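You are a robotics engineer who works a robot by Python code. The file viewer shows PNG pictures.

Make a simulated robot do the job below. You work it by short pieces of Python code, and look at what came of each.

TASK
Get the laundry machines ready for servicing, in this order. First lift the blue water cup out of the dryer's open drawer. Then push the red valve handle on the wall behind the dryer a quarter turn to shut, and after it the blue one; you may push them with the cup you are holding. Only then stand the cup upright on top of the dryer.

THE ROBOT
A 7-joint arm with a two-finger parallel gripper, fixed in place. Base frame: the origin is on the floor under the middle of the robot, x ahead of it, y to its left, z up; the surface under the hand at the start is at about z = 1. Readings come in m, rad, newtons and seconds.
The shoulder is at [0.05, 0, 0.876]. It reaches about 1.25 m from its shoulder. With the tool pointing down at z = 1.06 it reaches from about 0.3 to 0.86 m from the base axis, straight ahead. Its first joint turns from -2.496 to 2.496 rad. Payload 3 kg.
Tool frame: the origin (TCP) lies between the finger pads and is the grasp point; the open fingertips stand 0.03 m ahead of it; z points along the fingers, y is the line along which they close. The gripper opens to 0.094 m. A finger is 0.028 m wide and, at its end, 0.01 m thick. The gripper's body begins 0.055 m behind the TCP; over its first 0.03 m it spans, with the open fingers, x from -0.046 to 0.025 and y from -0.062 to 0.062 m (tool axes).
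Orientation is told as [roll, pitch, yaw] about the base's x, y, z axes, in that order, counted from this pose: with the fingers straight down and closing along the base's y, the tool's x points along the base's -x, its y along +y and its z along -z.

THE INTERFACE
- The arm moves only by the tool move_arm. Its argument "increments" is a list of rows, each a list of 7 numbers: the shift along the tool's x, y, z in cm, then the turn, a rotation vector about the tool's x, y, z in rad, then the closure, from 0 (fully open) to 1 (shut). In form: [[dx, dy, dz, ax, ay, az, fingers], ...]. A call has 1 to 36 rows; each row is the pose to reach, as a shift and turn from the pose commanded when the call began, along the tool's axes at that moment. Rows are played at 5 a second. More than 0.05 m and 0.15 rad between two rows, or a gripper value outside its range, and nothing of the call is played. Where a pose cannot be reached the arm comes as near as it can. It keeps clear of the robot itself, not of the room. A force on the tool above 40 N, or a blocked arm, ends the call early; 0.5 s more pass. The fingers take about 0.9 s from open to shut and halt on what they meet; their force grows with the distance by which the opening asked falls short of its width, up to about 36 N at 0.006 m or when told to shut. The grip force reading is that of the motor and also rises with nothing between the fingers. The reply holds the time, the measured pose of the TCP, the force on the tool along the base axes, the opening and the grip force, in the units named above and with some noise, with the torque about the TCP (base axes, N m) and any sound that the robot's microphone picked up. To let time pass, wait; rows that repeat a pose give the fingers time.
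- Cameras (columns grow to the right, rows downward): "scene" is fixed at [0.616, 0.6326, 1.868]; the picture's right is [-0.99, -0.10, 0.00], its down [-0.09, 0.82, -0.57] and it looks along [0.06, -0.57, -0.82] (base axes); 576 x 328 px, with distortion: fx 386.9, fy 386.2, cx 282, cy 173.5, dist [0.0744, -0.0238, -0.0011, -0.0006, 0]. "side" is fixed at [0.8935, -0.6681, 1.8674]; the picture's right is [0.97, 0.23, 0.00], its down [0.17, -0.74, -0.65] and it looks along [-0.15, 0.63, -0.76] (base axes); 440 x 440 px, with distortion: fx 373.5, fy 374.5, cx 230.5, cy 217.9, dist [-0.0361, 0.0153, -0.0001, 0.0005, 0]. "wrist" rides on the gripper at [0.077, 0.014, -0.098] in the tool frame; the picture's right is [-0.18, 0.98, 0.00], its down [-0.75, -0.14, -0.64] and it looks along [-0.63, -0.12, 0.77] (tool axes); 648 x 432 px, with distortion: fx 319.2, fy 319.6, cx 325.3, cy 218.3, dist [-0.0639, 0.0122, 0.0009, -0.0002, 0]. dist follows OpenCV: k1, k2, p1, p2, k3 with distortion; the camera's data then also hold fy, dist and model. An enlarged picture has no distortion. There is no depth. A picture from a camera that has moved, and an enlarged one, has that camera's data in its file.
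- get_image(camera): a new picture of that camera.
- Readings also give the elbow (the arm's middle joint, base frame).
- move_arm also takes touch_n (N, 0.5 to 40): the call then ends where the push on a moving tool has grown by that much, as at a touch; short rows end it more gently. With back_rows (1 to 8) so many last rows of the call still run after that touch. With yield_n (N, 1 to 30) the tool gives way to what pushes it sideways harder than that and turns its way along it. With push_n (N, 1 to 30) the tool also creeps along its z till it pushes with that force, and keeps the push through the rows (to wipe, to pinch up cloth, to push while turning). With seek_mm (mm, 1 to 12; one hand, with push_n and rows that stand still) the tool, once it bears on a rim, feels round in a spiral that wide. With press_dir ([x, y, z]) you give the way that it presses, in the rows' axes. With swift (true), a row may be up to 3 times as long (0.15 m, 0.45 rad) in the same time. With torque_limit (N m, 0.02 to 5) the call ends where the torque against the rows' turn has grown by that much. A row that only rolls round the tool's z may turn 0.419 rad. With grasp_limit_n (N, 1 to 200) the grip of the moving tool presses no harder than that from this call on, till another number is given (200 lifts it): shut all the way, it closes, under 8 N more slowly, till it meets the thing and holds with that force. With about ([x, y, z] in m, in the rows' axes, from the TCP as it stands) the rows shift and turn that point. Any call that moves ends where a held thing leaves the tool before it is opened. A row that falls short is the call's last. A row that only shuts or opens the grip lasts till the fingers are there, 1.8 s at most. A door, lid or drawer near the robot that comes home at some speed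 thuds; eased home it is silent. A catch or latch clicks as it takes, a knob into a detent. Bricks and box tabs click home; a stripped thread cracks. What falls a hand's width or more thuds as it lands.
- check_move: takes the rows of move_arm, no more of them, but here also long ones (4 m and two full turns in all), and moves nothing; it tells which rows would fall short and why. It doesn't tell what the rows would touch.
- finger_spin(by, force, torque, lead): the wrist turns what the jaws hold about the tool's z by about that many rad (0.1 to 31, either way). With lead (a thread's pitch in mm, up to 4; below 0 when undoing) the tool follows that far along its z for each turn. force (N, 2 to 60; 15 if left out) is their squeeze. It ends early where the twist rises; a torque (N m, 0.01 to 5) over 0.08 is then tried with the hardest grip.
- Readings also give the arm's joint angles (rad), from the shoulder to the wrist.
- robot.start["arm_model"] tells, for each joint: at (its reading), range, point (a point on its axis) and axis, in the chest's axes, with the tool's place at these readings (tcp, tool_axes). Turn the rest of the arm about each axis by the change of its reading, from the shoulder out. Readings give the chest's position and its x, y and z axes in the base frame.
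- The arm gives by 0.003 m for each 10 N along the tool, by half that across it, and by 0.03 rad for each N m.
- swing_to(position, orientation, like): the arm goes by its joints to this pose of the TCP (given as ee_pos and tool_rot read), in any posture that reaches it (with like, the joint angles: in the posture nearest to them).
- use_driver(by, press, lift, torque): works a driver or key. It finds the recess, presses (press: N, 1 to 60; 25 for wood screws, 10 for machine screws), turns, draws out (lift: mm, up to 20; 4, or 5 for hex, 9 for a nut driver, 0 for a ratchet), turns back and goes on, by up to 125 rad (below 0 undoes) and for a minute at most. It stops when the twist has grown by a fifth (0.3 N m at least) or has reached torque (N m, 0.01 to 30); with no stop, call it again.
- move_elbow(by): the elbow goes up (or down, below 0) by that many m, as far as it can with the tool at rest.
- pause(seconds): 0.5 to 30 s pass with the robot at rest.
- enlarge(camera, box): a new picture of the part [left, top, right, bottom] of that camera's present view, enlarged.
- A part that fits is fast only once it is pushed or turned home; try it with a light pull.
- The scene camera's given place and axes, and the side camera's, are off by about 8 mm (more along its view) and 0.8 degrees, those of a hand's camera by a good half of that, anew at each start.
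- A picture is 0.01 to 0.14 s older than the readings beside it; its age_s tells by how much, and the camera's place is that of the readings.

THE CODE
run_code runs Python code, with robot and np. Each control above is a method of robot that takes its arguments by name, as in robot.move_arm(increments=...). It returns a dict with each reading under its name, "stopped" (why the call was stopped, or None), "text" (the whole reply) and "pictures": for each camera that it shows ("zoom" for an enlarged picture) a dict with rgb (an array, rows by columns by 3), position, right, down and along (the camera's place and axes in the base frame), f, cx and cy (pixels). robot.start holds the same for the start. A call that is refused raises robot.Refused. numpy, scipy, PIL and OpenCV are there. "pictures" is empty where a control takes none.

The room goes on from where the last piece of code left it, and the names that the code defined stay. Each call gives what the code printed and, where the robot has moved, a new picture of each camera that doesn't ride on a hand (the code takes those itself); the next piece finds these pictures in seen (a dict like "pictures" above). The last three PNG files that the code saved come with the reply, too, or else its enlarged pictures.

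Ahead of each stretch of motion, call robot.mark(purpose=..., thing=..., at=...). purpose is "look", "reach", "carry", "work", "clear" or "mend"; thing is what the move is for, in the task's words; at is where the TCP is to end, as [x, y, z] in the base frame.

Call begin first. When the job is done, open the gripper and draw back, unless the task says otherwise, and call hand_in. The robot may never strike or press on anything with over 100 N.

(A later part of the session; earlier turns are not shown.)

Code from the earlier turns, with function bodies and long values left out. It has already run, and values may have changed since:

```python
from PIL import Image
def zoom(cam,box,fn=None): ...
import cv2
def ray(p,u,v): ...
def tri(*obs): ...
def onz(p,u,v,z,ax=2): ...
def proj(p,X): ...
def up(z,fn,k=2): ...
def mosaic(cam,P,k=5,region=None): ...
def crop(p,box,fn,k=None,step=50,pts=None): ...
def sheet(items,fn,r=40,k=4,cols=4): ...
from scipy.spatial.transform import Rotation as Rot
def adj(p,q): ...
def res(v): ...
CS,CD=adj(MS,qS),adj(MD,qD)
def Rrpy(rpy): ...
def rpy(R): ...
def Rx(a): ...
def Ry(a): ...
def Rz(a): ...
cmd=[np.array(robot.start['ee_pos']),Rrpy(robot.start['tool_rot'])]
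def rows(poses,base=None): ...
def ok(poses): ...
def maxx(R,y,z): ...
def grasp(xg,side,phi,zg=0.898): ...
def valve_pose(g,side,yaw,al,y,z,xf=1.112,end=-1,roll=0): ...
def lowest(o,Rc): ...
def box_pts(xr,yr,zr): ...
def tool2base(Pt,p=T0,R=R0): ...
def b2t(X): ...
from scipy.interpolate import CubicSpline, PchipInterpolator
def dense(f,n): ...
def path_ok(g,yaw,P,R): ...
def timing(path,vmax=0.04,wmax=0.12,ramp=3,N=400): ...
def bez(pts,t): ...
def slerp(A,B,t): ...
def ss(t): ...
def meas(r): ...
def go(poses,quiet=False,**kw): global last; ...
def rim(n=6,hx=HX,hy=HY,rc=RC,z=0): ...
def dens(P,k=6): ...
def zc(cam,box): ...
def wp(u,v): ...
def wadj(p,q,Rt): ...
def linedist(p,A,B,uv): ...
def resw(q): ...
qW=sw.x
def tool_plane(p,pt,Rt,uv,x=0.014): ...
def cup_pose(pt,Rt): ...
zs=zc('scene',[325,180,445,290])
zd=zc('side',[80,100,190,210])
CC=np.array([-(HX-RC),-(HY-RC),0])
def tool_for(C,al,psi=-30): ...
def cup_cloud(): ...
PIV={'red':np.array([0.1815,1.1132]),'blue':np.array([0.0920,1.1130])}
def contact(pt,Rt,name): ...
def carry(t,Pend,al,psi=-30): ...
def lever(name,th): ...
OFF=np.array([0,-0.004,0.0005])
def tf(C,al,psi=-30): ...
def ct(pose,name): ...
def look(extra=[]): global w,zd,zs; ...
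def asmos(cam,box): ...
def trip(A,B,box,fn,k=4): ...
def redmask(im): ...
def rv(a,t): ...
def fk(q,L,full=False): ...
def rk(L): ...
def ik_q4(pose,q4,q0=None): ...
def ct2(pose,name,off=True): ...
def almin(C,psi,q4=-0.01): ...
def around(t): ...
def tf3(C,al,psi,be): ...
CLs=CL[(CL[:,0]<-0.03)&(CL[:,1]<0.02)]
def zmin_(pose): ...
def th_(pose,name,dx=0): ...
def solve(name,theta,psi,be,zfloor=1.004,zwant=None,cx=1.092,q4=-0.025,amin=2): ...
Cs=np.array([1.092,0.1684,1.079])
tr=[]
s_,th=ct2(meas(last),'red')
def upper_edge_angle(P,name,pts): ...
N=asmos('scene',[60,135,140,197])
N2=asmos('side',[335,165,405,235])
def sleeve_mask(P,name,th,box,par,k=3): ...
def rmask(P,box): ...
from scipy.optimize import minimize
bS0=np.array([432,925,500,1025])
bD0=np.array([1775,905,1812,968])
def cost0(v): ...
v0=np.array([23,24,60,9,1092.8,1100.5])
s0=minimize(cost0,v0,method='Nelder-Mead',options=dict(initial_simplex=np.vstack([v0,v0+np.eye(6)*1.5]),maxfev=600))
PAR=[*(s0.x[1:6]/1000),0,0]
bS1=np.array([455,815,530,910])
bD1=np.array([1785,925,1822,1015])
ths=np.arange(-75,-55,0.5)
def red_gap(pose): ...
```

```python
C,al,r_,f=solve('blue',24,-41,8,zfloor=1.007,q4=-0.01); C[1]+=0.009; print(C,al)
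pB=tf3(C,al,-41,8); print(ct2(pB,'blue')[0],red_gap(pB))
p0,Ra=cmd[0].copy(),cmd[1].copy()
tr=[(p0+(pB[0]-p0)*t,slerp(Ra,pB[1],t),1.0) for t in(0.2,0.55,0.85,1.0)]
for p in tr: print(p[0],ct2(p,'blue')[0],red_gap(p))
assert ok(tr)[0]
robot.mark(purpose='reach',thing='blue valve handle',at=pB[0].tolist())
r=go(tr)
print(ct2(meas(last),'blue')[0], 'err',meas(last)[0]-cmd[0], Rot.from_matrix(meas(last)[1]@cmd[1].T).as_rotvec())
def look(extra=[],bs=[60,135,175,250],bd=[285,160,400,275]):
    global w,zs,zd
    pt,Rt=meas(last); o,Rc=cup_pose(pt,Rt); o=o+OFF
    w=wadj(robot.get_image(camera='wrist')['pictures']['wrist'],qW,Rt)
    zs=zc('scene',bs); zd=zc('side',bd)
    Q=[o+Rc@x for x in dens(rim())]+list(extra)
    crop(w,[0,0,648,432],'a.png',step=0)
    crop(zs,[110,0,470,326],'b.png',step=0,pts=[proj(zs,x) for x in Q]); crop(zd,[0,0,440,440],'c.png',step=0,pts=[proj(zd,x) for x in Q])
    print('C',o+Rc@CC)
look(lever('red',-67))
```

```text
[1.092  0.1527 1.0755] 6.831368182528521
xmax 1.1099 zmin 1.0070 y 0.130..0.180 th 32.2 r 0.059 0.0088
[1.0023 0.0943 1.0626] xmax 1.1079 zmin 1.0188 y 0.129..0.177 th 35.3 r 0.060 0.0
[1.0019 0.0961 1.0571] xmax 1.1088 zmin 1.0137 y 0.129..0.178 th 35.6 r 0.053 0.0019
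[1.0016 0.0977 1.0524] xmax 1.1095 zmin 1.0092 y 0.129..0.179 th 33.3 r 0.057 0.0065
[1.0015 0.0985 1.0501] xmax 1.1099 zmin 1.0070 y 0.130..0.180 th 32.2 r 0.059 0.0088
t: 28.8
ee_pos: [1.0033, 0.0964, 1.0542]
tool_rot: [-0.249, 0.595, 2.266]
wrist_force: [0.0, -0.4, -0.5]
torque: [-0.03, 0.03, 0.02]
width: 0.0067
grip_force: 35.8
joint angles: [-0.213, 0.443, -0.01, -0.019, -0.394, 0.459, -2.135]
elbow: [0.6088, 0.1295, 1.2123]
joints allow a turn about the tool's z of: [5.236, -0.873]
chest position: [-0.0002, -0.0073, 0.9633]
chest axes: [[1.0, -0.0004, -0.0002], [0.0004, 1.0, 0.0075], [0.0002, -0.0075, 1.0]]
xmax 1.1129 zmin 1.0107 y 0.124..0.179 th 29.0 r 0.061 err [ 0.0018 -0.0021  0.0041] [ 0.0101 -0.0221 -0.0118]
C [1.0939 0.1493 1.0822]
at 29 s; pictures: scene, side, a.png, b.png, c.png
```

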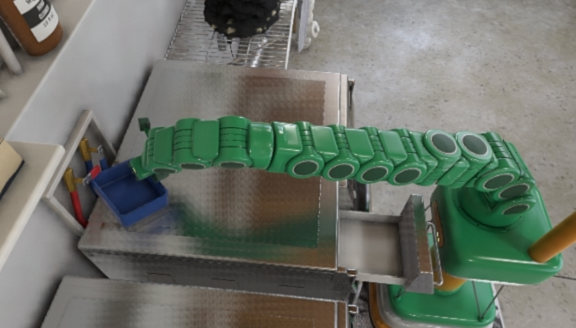

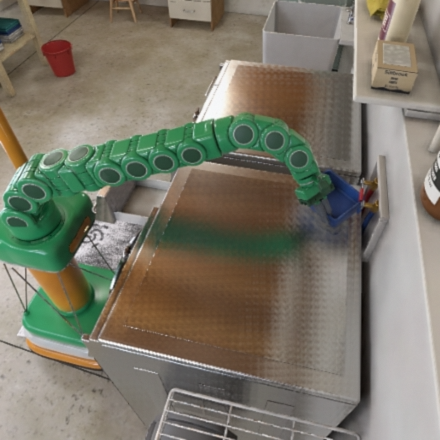

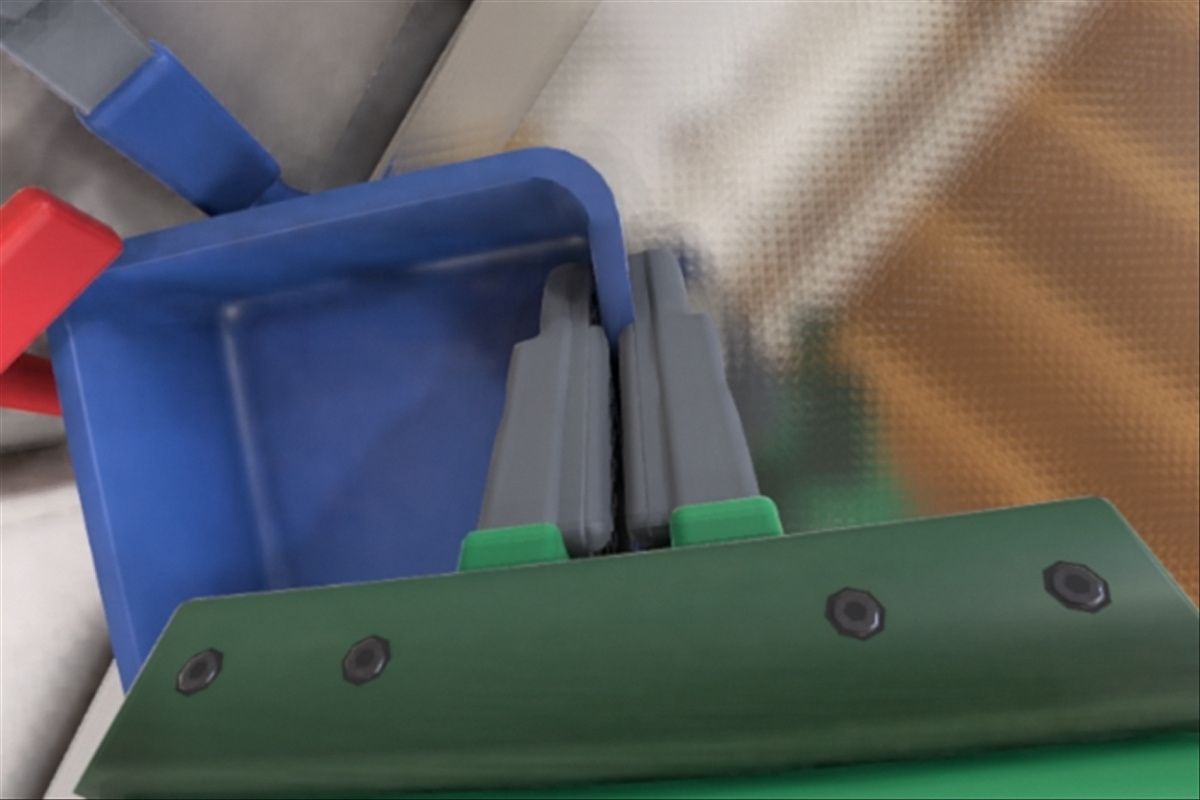

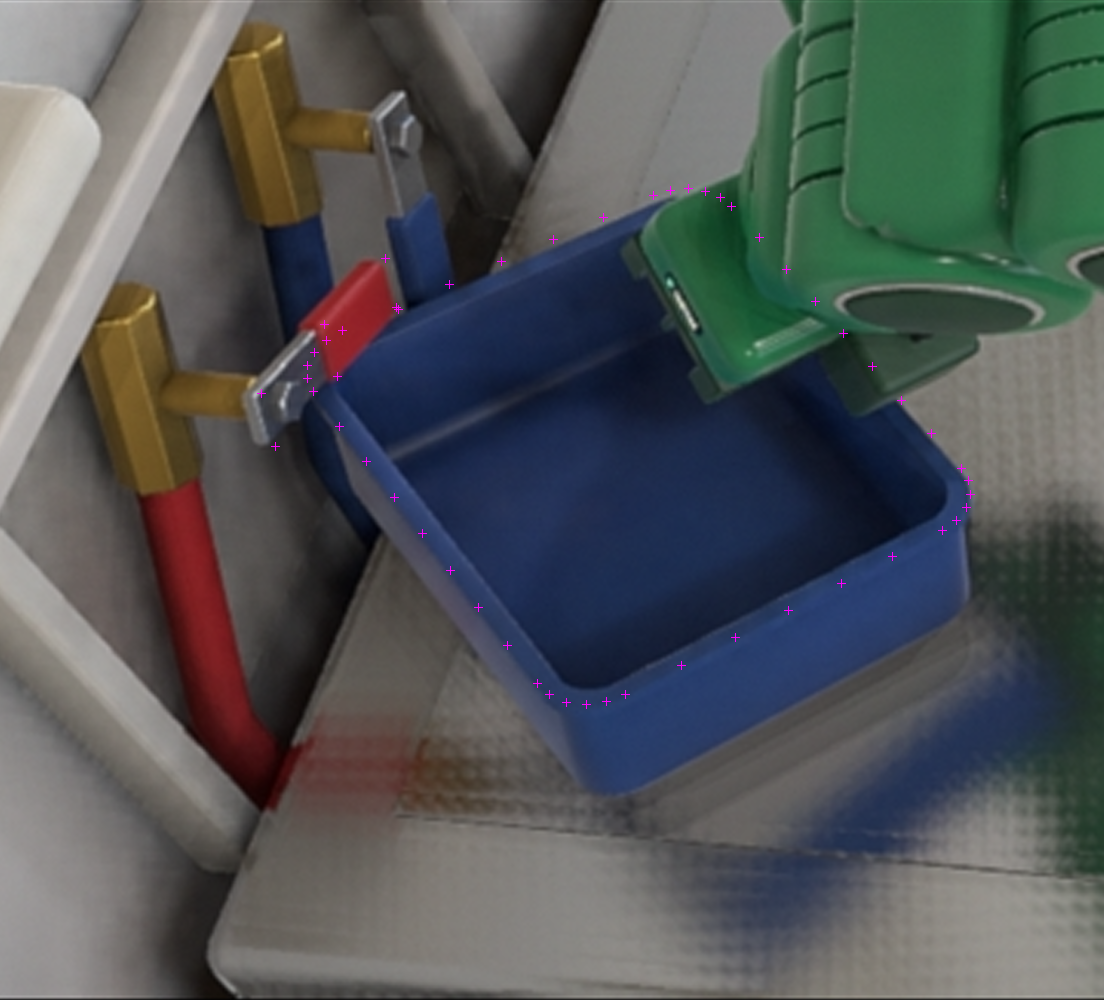

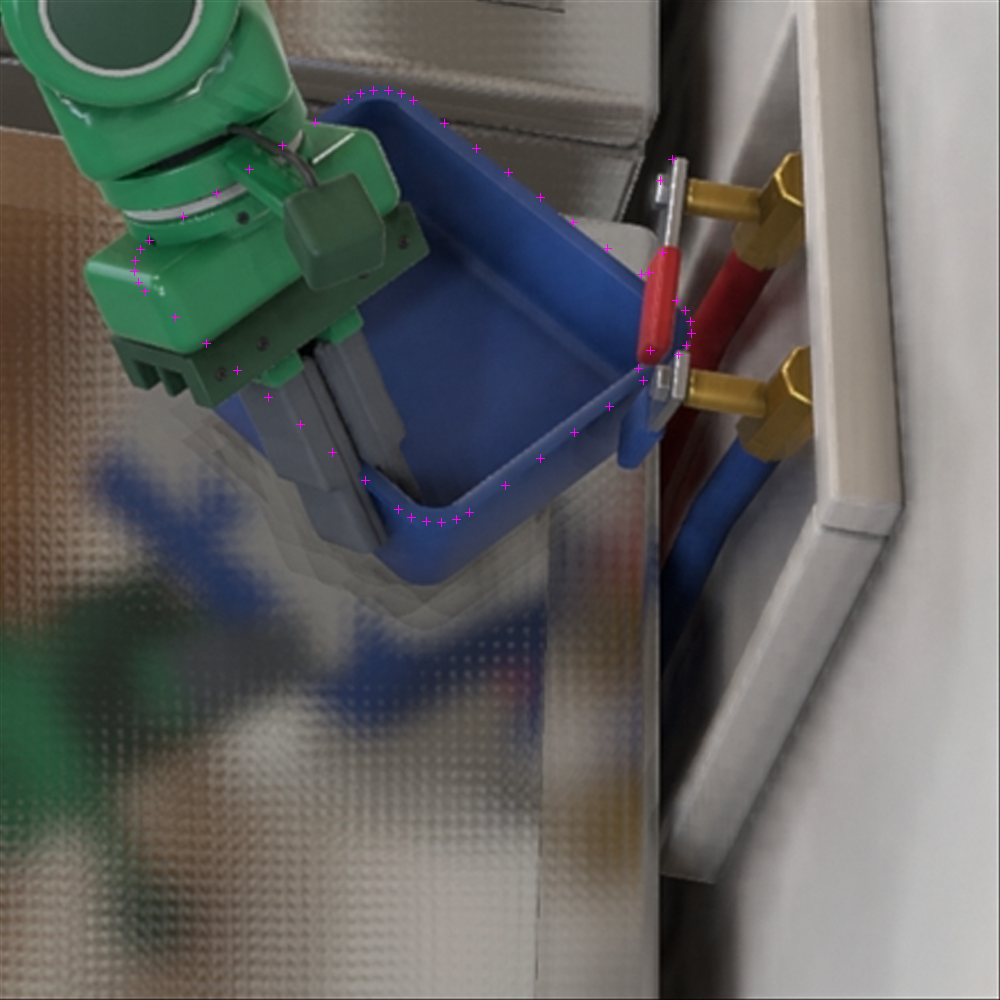

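```python
cmd[0],cmd[1]=meas(last); cmd[0]=cmd[0]+[0,0,-0.001]
tr=[]
for theta,psi,be,zw in[(25,-41,7.5,1.076),(15,-41,7,1.072),(4,-41,7,None),(-8,-41,7,None),(-20,-41,7,None),(-32,-41,7,1.071),(-43,-41,8,1.074),(-53,-41,9,1.079)]:
    C,al,r_,f=solve('blue',theta,psi,be,zwant=zw,zfloor=1.005,q4=0.0,amin=5); tr.append(tf3(C,al,psi,be)); print(theta,C,round(al,1))
Cs=C.copy()
for dy,dz in((-0.006,0.0055),(-0.0115,0.012),(-0.0155,0.0175),(-0.0175,0.021),(-0.018,0.022)):
    tr.append(tf3(Cs+[0,dy,dz],al+dz*30,-41,9+min(2,dz*150)))
for p in tr: print(p[0],ct2(p,'blue')[0],red_gap(p))
print(ok(tr))
```

```text
25 [1.092  0.1445 1.076 ] 7.4
15 [1.092  0.1359 1.0734] 6.9
4 [1.092  0.1267 1.0721] 6.4
-8 [1.092  0.1175 1.0712] 5.9
-20 [1.092  0.1078 1.0708] 5.5
-32 [1.092  0.0972 1.071 ] 5.2
-43 [1.092  0.0874 1.074 ] 5
-53 [1.092  0.0793 1.079 ] 5.0
[1.0017 0.0901 1.0502] xmax 1.1103 zmin 1.0062 y 0.121..0.171 th 25.0 r 0.053 0.0063
[1.0015 0.0812 1.049 ] xmax 1.1099 zmin 1.0050 y 0.113..0.162 th 15.0 r 0.051 0.0078
[1.0014 0.072  1.0484] xmax 1.1095 zmin 1.0050 y 0.104..0.152 th 4.0 r 0.045 0.0081
[1.0012 0.0626 1.0483] xmax 1.1091 zmin 1.0050 y 0.094..0.143 th -8.0 r 0.045 0.0078
[1.0011 0.0529 1.0484] xmax 1.1088 zmin 1.0050 y 0.085..0.133 th -20.0 r 0.046 0.0082
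[1.001  0.0422 1.0492] xmax 1.1085 zmin 1.0056 y 0.074..0.122 th -32.0 r 0.048 0.0118
[1.001  0.0327 1.0514] xmax 1.1083 zmin 1.0075 y 0.064..0.113 th -43.0 r 0.050 0.0168
[1.001  0.0251 1.0554] xmax 1.1083 zmin 1.0112 y 0.056..0.106 th -53.0 r 0.052 0.0209
[1.0011 0.0195 1.0598] xmax 1.1085 zmin 1.0155 y 0.050..0.100 th -61.4 r 0.053 0.0235
[1.0011 0.0144 1.065 ] xmax 1.1086 zmin 1.0206 y 0.045..0.096 th -69.9 r 0.054 0.0262
[1.0011 0.0106 1.07  ] xmax 1.1088 zmin 1.0257 y 0.041..0.092 th -77.0 r 0.048 0.0291
[1.0012 0.0086 1.0734] xmax 1.1089 zmin 1.0291 y 0.039..0.090 th -87.1 r 0.014 0.031
[1.0012 0.0081 1.0743] xmax 1.1089 zmin 1.0300 y 0.038..0.089 th -92.3 r 0.014 0.0316
(True, 'every row is in reach')
at 29 s; pictures: scene, side
```

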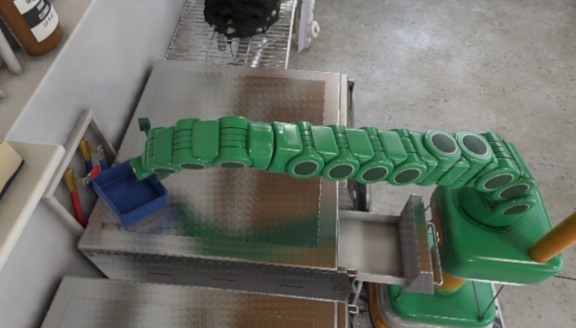

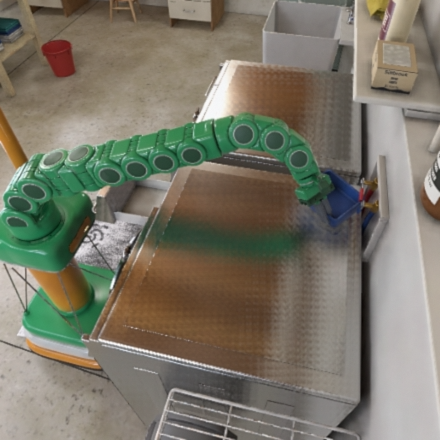

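```python
robot.mark(purpose='work',thing='blue valve handle',at=tr[-1][0].tolist())
r=go(tr,touch_n=16)
print(ct2(meas(last),'blue')[0])
look(lever('red',-67)+lever('blue',-67),bs=[60,115,175,230],bd=[295,170,400,275])
```

```text
t: 33.5
ee_pos: [1.0002, 0.0109, 1.0729]
tool_rot: [-0.224, 0.533, 2.311]
wrist_force: [-0.9, 4.0, -6.8]
torque: [-0.36, 0.51, 0.52]
width: 0.0077
grip_force: 36.2
joint angles: [-0.126, 0.433, 0.012, -0.023, -0.284, 0.475, -2.306]
elbow: [0.6123, 0.062, 1.2337]
joints allow a turn about the tool's z of: [5.236, -0.698]
chest position: [-0.0002, -0.0072, 0.9633]
chest axes: [[1.0, -0.0003, -0.0003], [0.0003, 1.0, 0.0074], [0.0003, -0.0074, 1.0]]
xmax 1.1067 zmin 1.0283 y 0.044..0.092 th -78.1 r 0.044
C [1.0904 0.0658 1.0977]
at 33 s; pictures: scene, side, a.png, b.png, c.png
```

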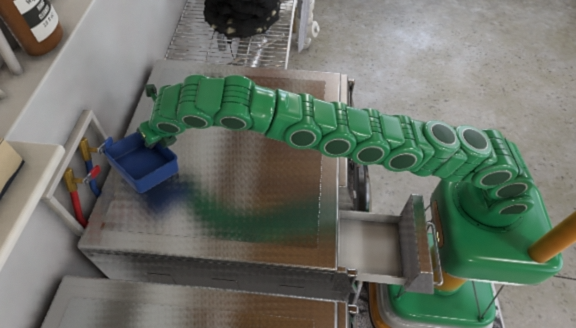

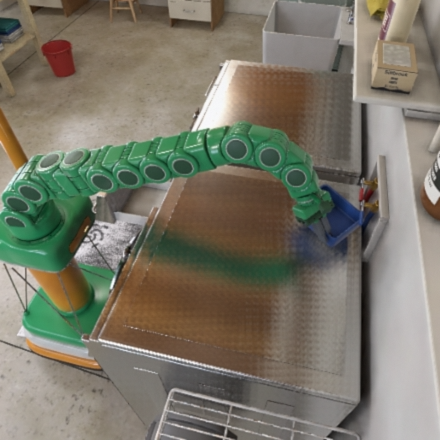

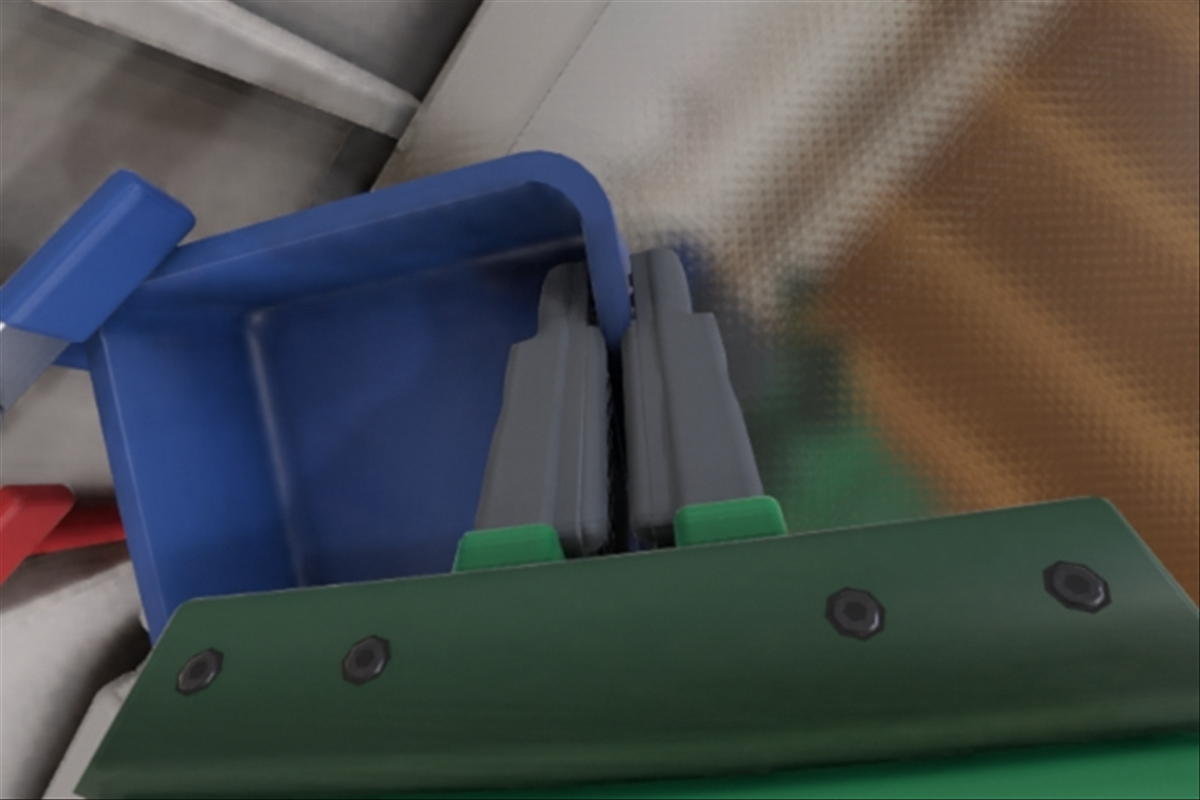

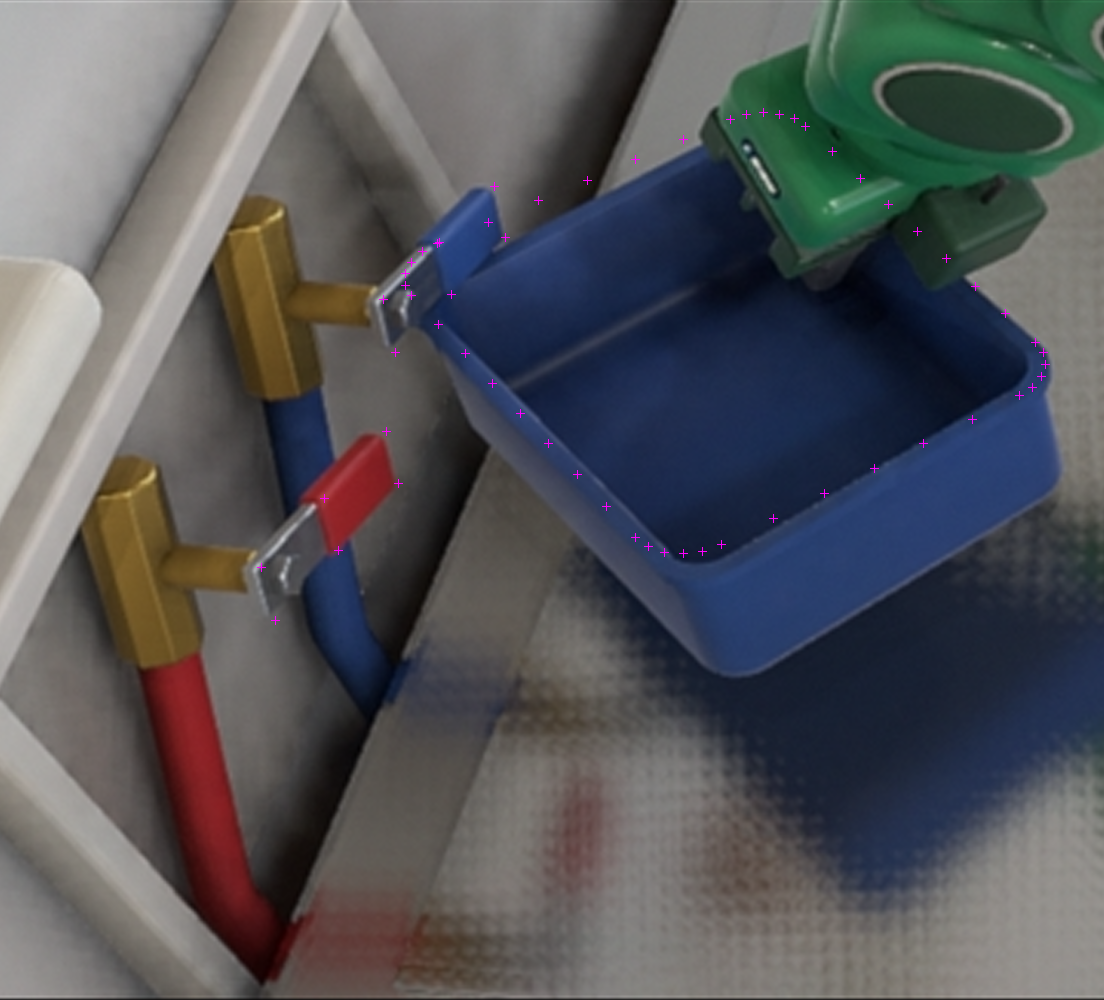

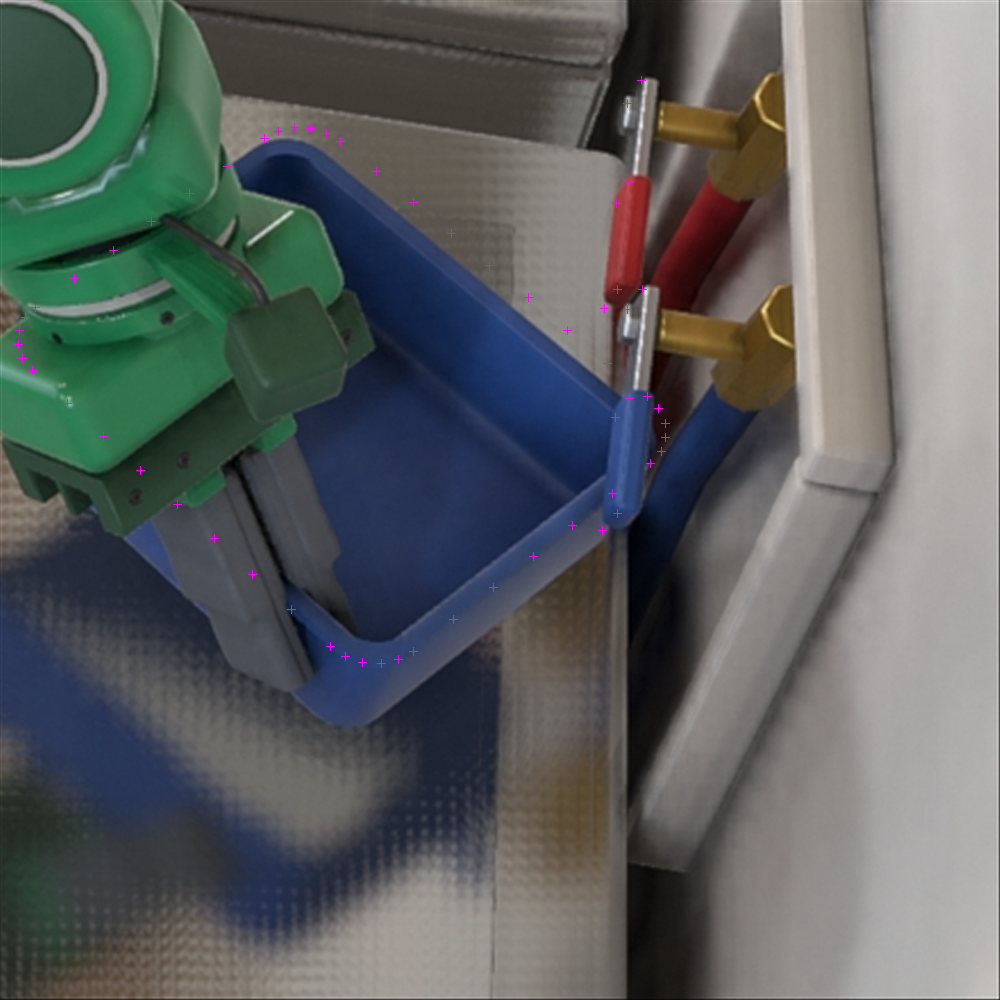

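```python
def rect(P,x=1.0935,y0=0.24,y1=0.01,z0=1.14,z1=1.04,s=5000):
    Y,Z=np.meshgrid(np.linspace(y0,y1,int((y0-y1)*s)),np.linspace(z0,z1,int((z0-z1)*s)))
    X=np.stack([np.full_like(Y,x),Y,Z],-1)-P['position']; d=X@P['along']
    u=(P['cx']+P['f']*(X@P['right'])/d).astype(np.float32); v=(P['cy']+P['f']*(X@P['down'])/d).astype(np.float32)
    return cv2.remap(P['rgb'],u,v,cv2.INTER_CUBIC)
def both(fn='a.png'):
    N=asmos('scene',[70,132,125,190]); a=rect(CS); b=rect(N)
    for im,th in((a,23.5),(b,23.5-90)):
        for nm in PIV:
            L_=lever(nm,th)
            for i,j in((0,4),(1,5),(4,5)):
                cv2.line(im,(int((0.24-L_[i][1])*5000),int((1.14-L_[i][2])*5000)),(int((0.24-L_[j][1])*5000),int((1.14-L_[j][2])*5000)),(0,255,0),1,cv2.LINE_AA)
    Image.fromarray(np.vstack([a,b])).save(fn)
both()
```

```text
at 33 s; pictures: a.png
```

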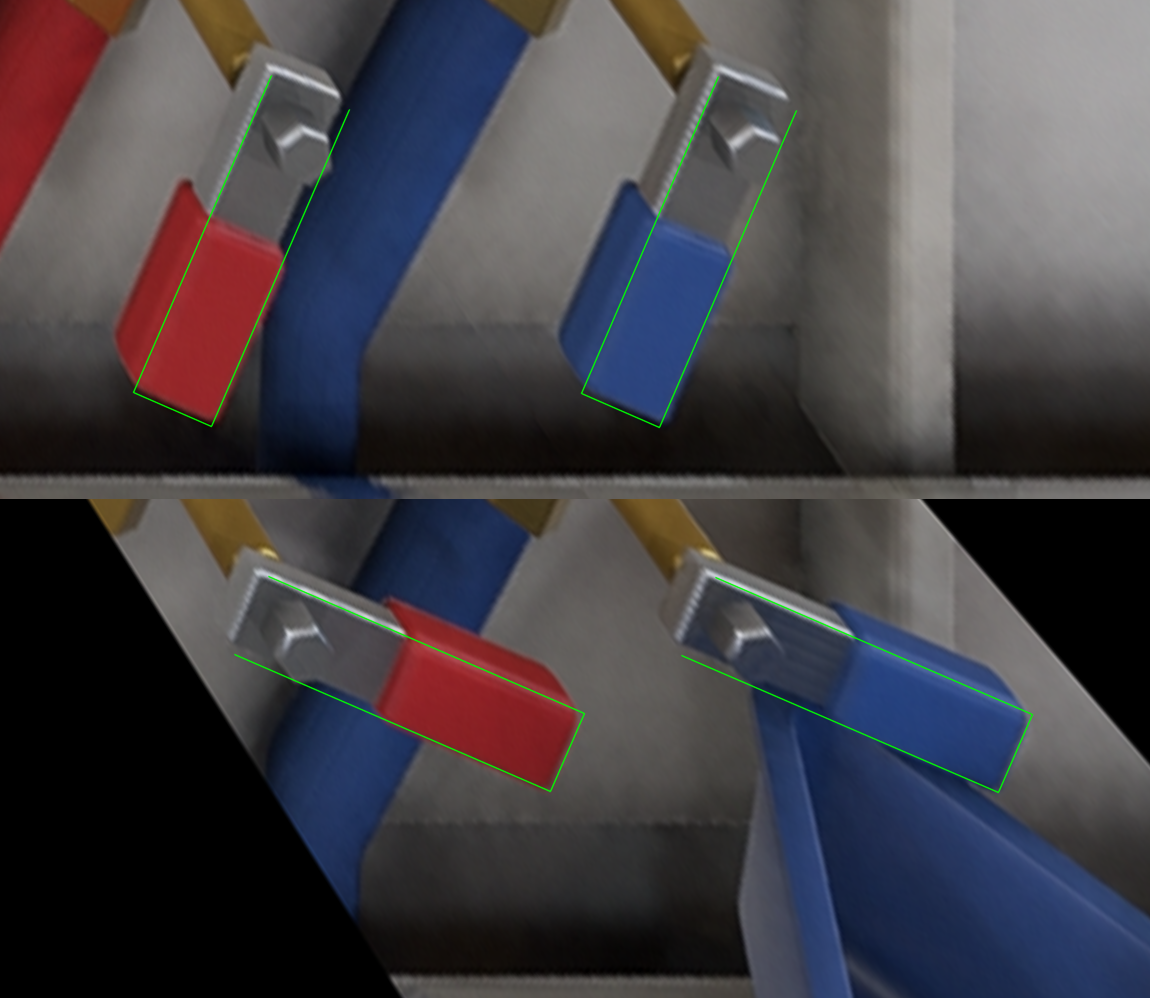

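```python
C0=Cs+[0,-0.018,0.022]; a0=5+0.022*30
key=np.array([C0,[1.089,0.066,1.090],[1.075,0.068,1.083],[1.04,0.066,1.078],[1.005,0.063,1.072],[0.995,0.062,1.060]])
sp=PchipInterpolator(np.r_[0,np.cumsum(np.linalg.norm(np.diff(key,axis=0),axis=1))],key); Ls=sp.x[-1]
def away(t):
    u=ss((t-0.15)/0.7); return tf3(sp(t*Ls),a0*(1-u),-41,11*(1-u))
tr=timing(away,vmax=0.02,wmax=0.06,ramp=3)
print(np.abs(away(0)[0]-cmd[0]).max())
for p in tr: print(p[0],ct2(p,'blue')[0],red_gap(p))
assert ok(tr)[0]
robot.mark(purpose='carry',thing='blue water cup',at=(tr[-1][0]-[0,0,0.01]).tolist())
r=go(tr)
print(ct2(meas(last),'blue')[0], 'err',meas(last)[0]-cmd[0], Rot.from_matrix(meas(last)[1]@cmd[1].T).as_rotvec())
look(bs=[115,120,215,220],bd=[250,175,350,275])
```

```text
5.0863591201988356e-05
[1.0008 0.01   1.0703] xmax 1.1085 zmin 1.0260 y 0.041..0.091 th -77.7 r 0.048 0.0298
[0.9961 0.0135 1.0613] xmax 1.1038 zmin 1.0170 y 0.050..0.091 th -66.4 r 0.051 0.0306
[0.9796 0.0141 1.0574] xmax 1.0869 zmin 1.0130 0.0417
[0.9622 0.0117 1.0604] xmax 1.0698 zmin 1.0160 0.054
[0.9474 0.0096 1.064 ] xmax 1.0551 zmin 1.0198 0.0648
[0.9298 0.0075 1.0672] xmax 1.0376 zmin 1.0233 0.0787
[0.9128 0.0058 1.0656] xmax 1.0206 zmin 1.0218 0.0938
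[0.9054 0.0051 1.0577] xmax 1.0133 zmin 1.0139 0.1019
[0.9032 0.0049 1.0538] xmax 1.0110 zmin 1.0100 0.1048
t: 35.5
ee_pos: [0.9045, 0.0064, 1.0545]
tool_rot: [-0.005, 0.602, 2.419]
wrist_force: [-1.1, 0.1, -0.2]
torque: [-0.04, 0.02, 0.01]
width: 0.0066
grip_force: 36.1
joint angles: [-0.103, 0.302, -0.047, 0.199, -0.464, 0.363, -2.091]
elbow: [0.5383, 0.0821, 1.3209]
joints allow a turn about the tool's z of: [5.061, -0.873]
chest position: [-0.0002, -0.0073, 0.9633]
chest axes: [[1.0, -0.0003, -0.0002], [0.0003, 1.0, 0.0075], [0.0002, -0.0075, 1.0]]
xmax 1.0126 zmin 1.0107 err [0.0013 0.0015 0.0007] [ 0.0032 -0.0026 -0.0042]
C [0.9966 0.0631 1.0611]
at 36 s; pictures: scene, side, a.png, b.png, c.png
```

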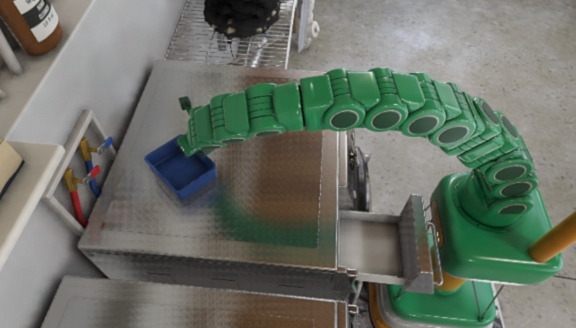

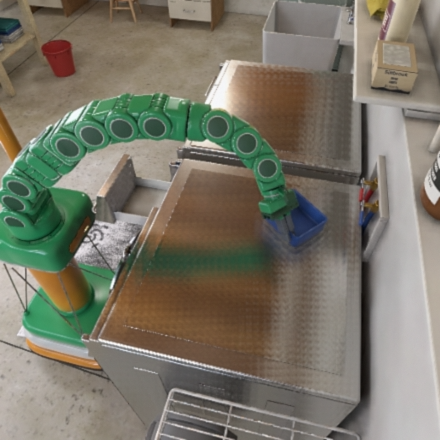

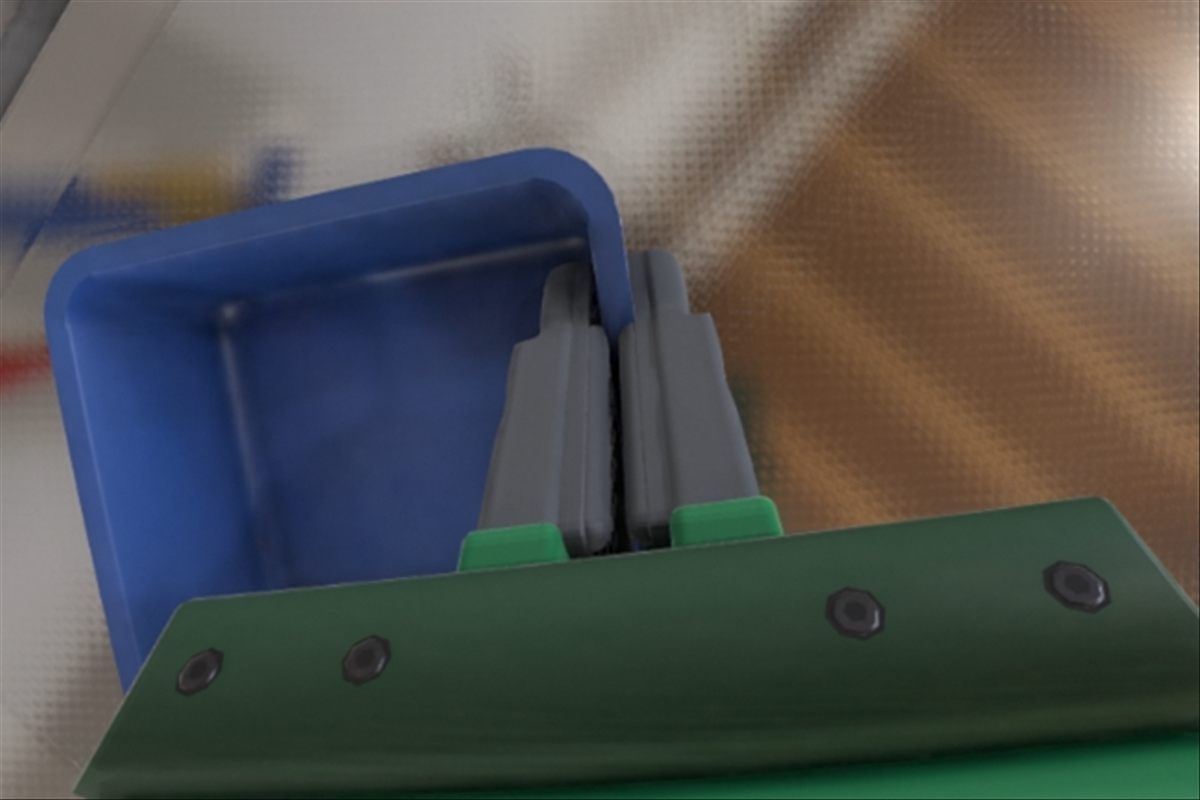

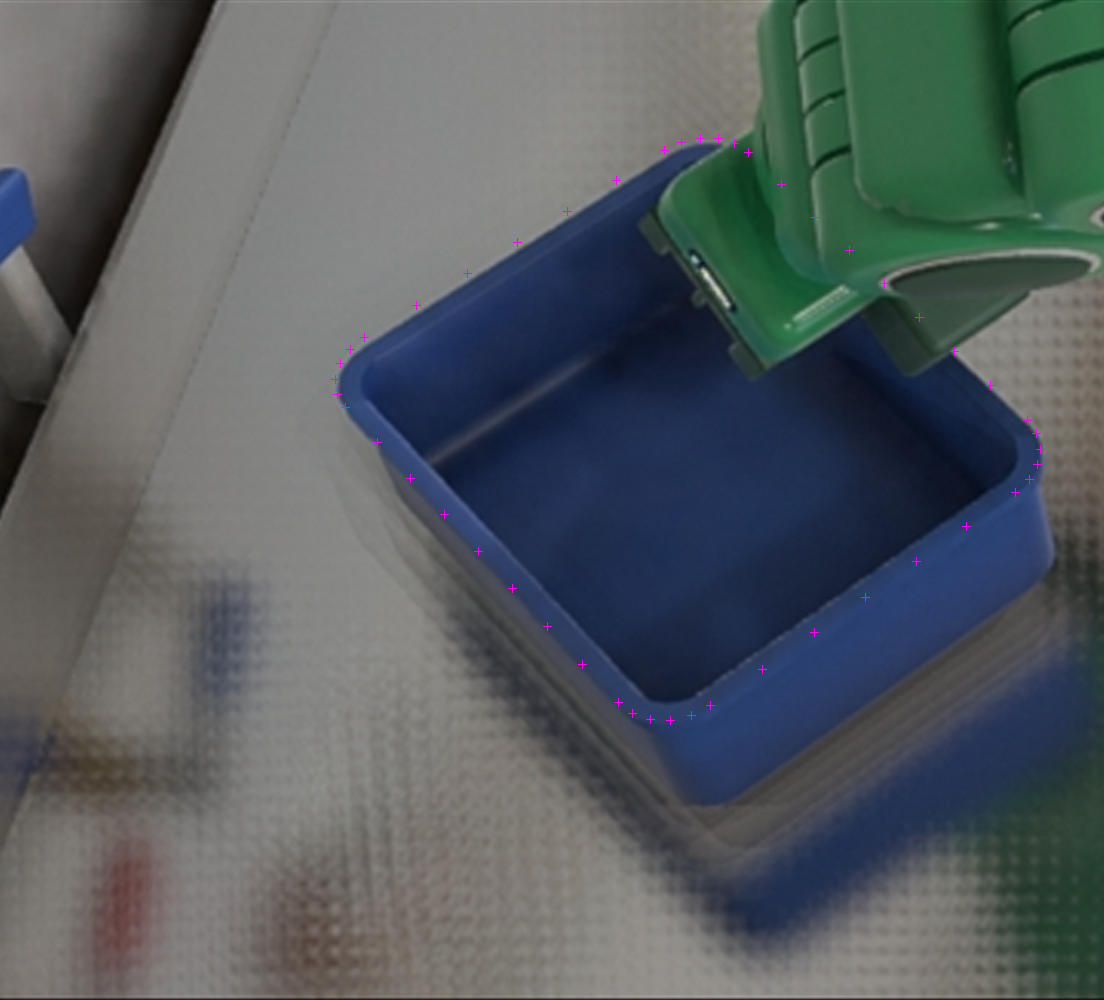

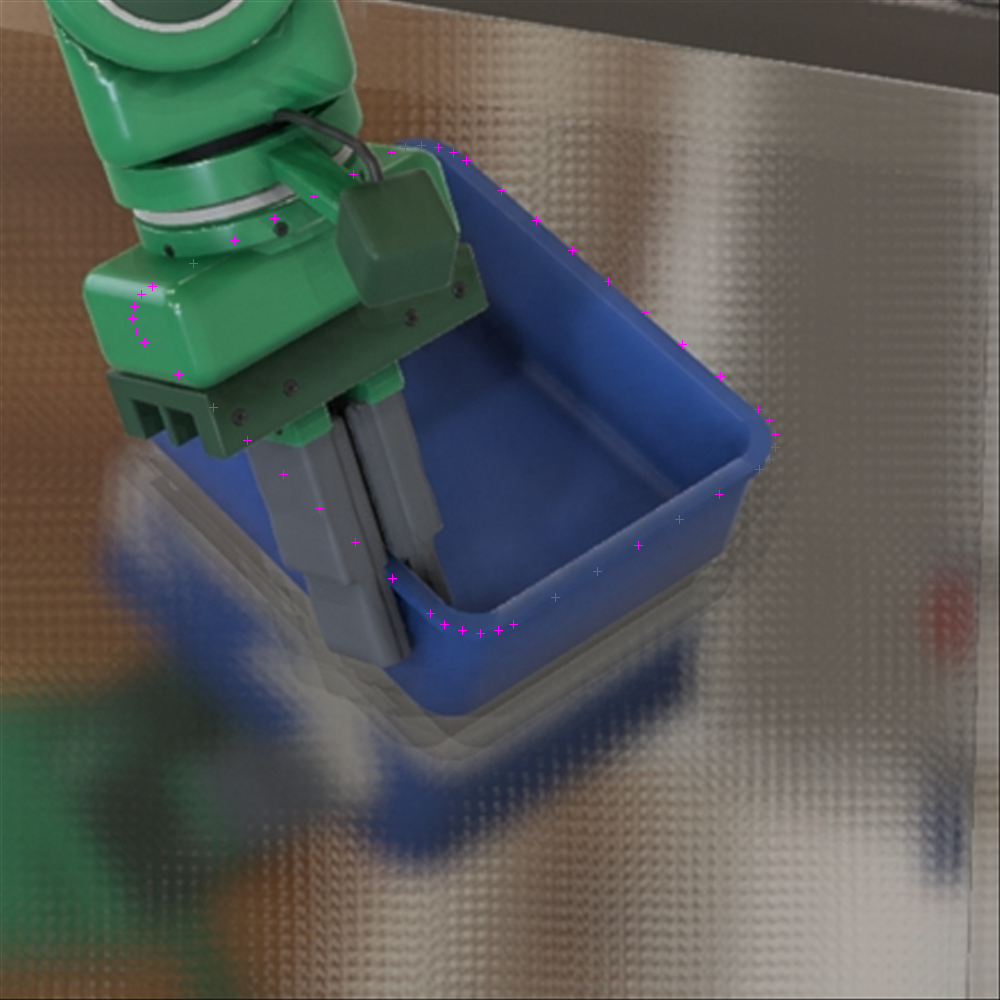

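```python
p0=cmd[0].copy(); o,Rc=cup_pose(*cmd); Rl=Rot.from_rotvec(Rc[:,1]*np.radians(0.7)).as_matrix()@cmd[1]
tr=[(p0-[0,0,dz],Rl,1.0) for dz in(0.004,0.007,0.009,0.011,0.0125,0.014,0.0155,0.017)]
robot.mark(purpose='carry',thing='blue water cup',at=(p0-[0,0,0.011]).tolist())
r=go(tr,touch_n=3)
print(ct2(meas(last),'blue')[0])
look(bs=[115,120,215,220],bd=[250,175,350,275])
```

```text
t: 37.3
ee_pos: [0.9038, 0.0057, 1.0449]
tool_rot: [-0.004, 0.616, 2.418]
wrist_force: [-0.1, 0.1, 0.5]
torque: [-0.1, -0.06, -0.04]
width: 0.0066
grip_force: 35.8
joint angles: [-0.094, 0.302, -0.056, 0.208, -0.478, 0.351, -2.061]
elbow: [0.5407, 0.0814, 1.318]
joints allow a turn about the tool's z of: [5.061, -0.873]
chest position: [-0.0003, -0.0073, 0.9633]
chest axes: [[1.0, -0.0003, -0.0002], [0.0003, 1.0, 0.0075], [0.0002, -0.0075, 1.0]]
stopped in row 6: the force on the tool changed by as much as was asked; the commanded pose now lies on the row's line, as far along as the tool got
xmax 1.0120 zmin 0.9997
C [0.9959 0.0624 1.0519]
at 37 s; pictures: scene, side, a.png, b.png, c.png
```

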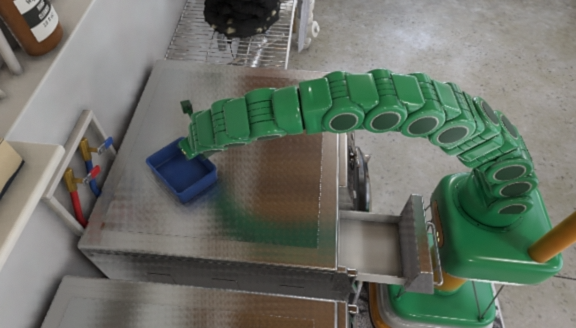

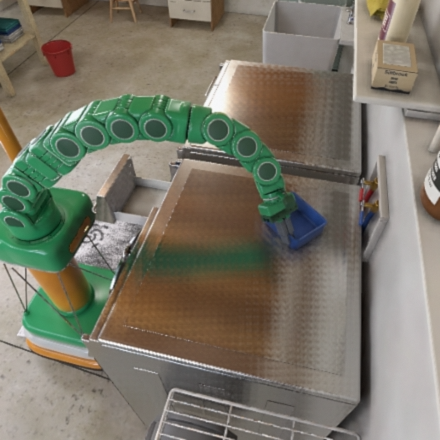

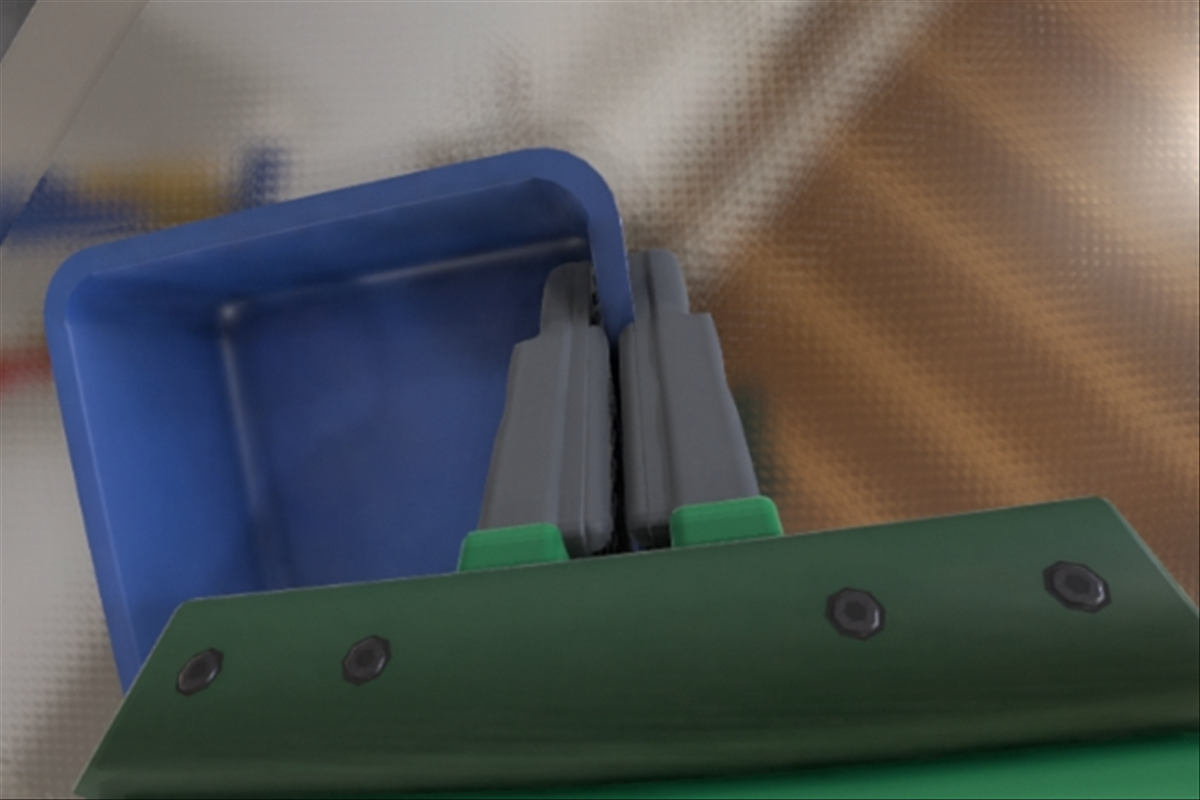

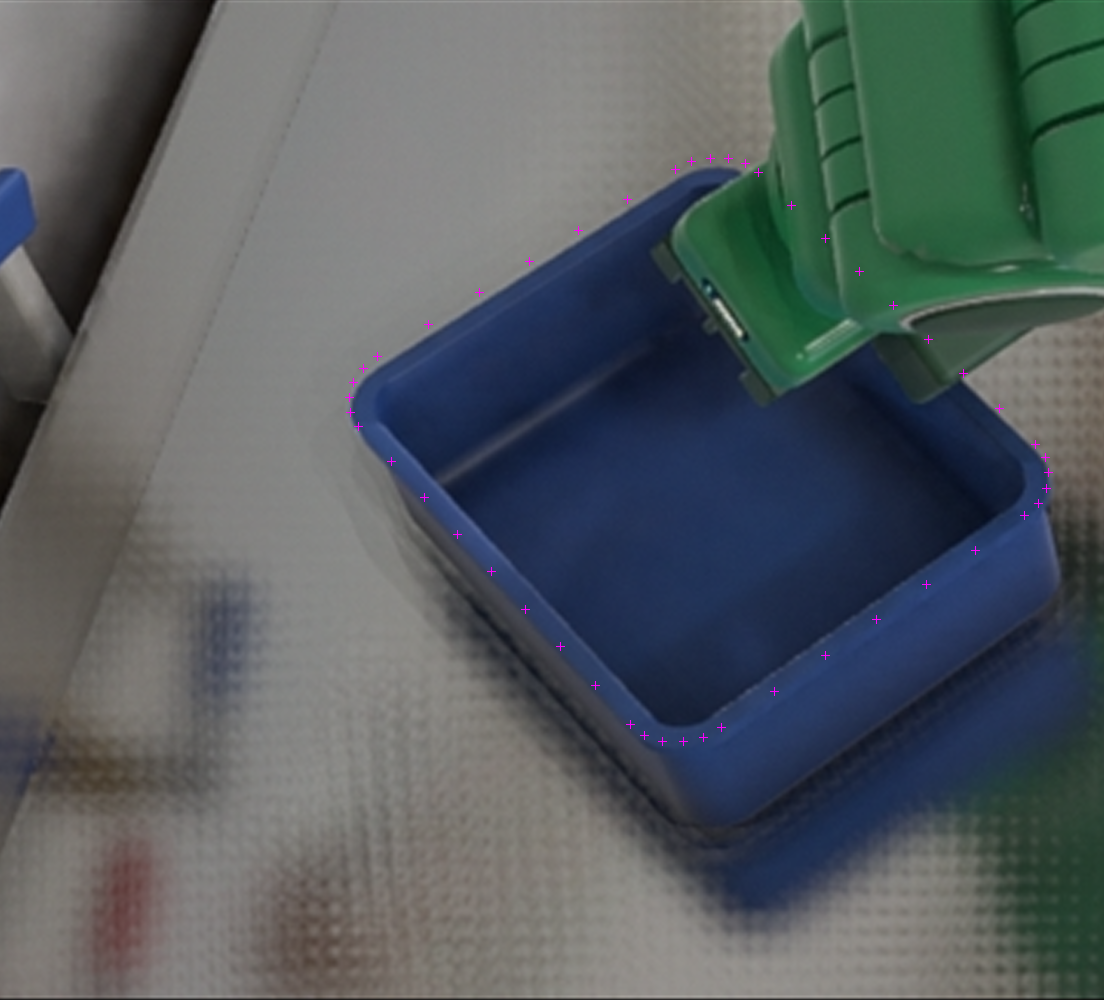

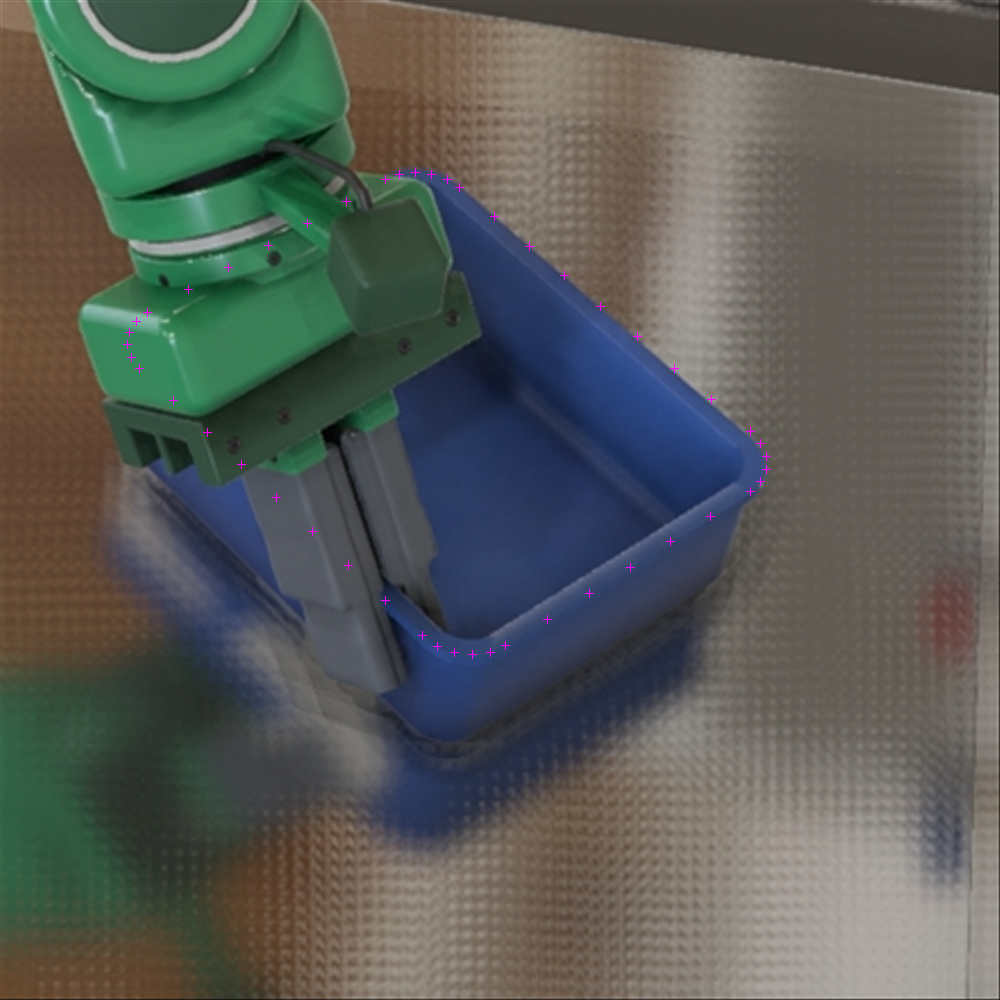

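```python
p0,Ra=cmd[0].copy(),cmd[1].copy(); back=-Ra[:,2]
END=p0+np.array([-0.15,0.0,0.17])
tr=[(p0,Ra,0.7)]+timing(lambda t:(bez([p0,p0+0.06*back+[0,0,0.03],p0+[-0.07,0.02,0.14],END],t),Ra,0.7*(1-ss(t/0.8))),vmax=0.04,ramp=3)
assert ok(tr)[0]
robot.mark(purpose='clear',thing='blue water cup',at=END.tolist())
r=go(tr)
both('a.png')
zs=zc('scene',[50,120,240,230]); up(zs,'b.png'); zd=zc('side',[250,150,400,300]); up(zd,'c.png')
N=asmos('scene',[300,170,460,300])
```

```text
t: 40.0
ee_pos: [0.7535, 0.0052, 1.2151]
tool_rot: [-0.003, 0.616, 2.425]
wrist_force: [-0.1, 0.1, 0.0]
torque: [0.03, 0.01, 0.02]
width: 0.0933
grip_force: 0.1
joint angles: [-0.14, 0.145, -0.054, 0.297, -0.422, 0.384, -2.121]
elbow: [0.3859, 0.0781, 1.4622]
joints allow a turn about the tool's z of: [5.411, -0.873]
chest position: [-0.0003, -0.0073, 0.9633]
chest axes: [[1.0, -0.0003, -0.0001], [0.0003, 1.0, 0.0075], [0.0001, -0.0075, 1.0]]
at 40 s; pictures: scene, side, a.png, b.png, c.png
```

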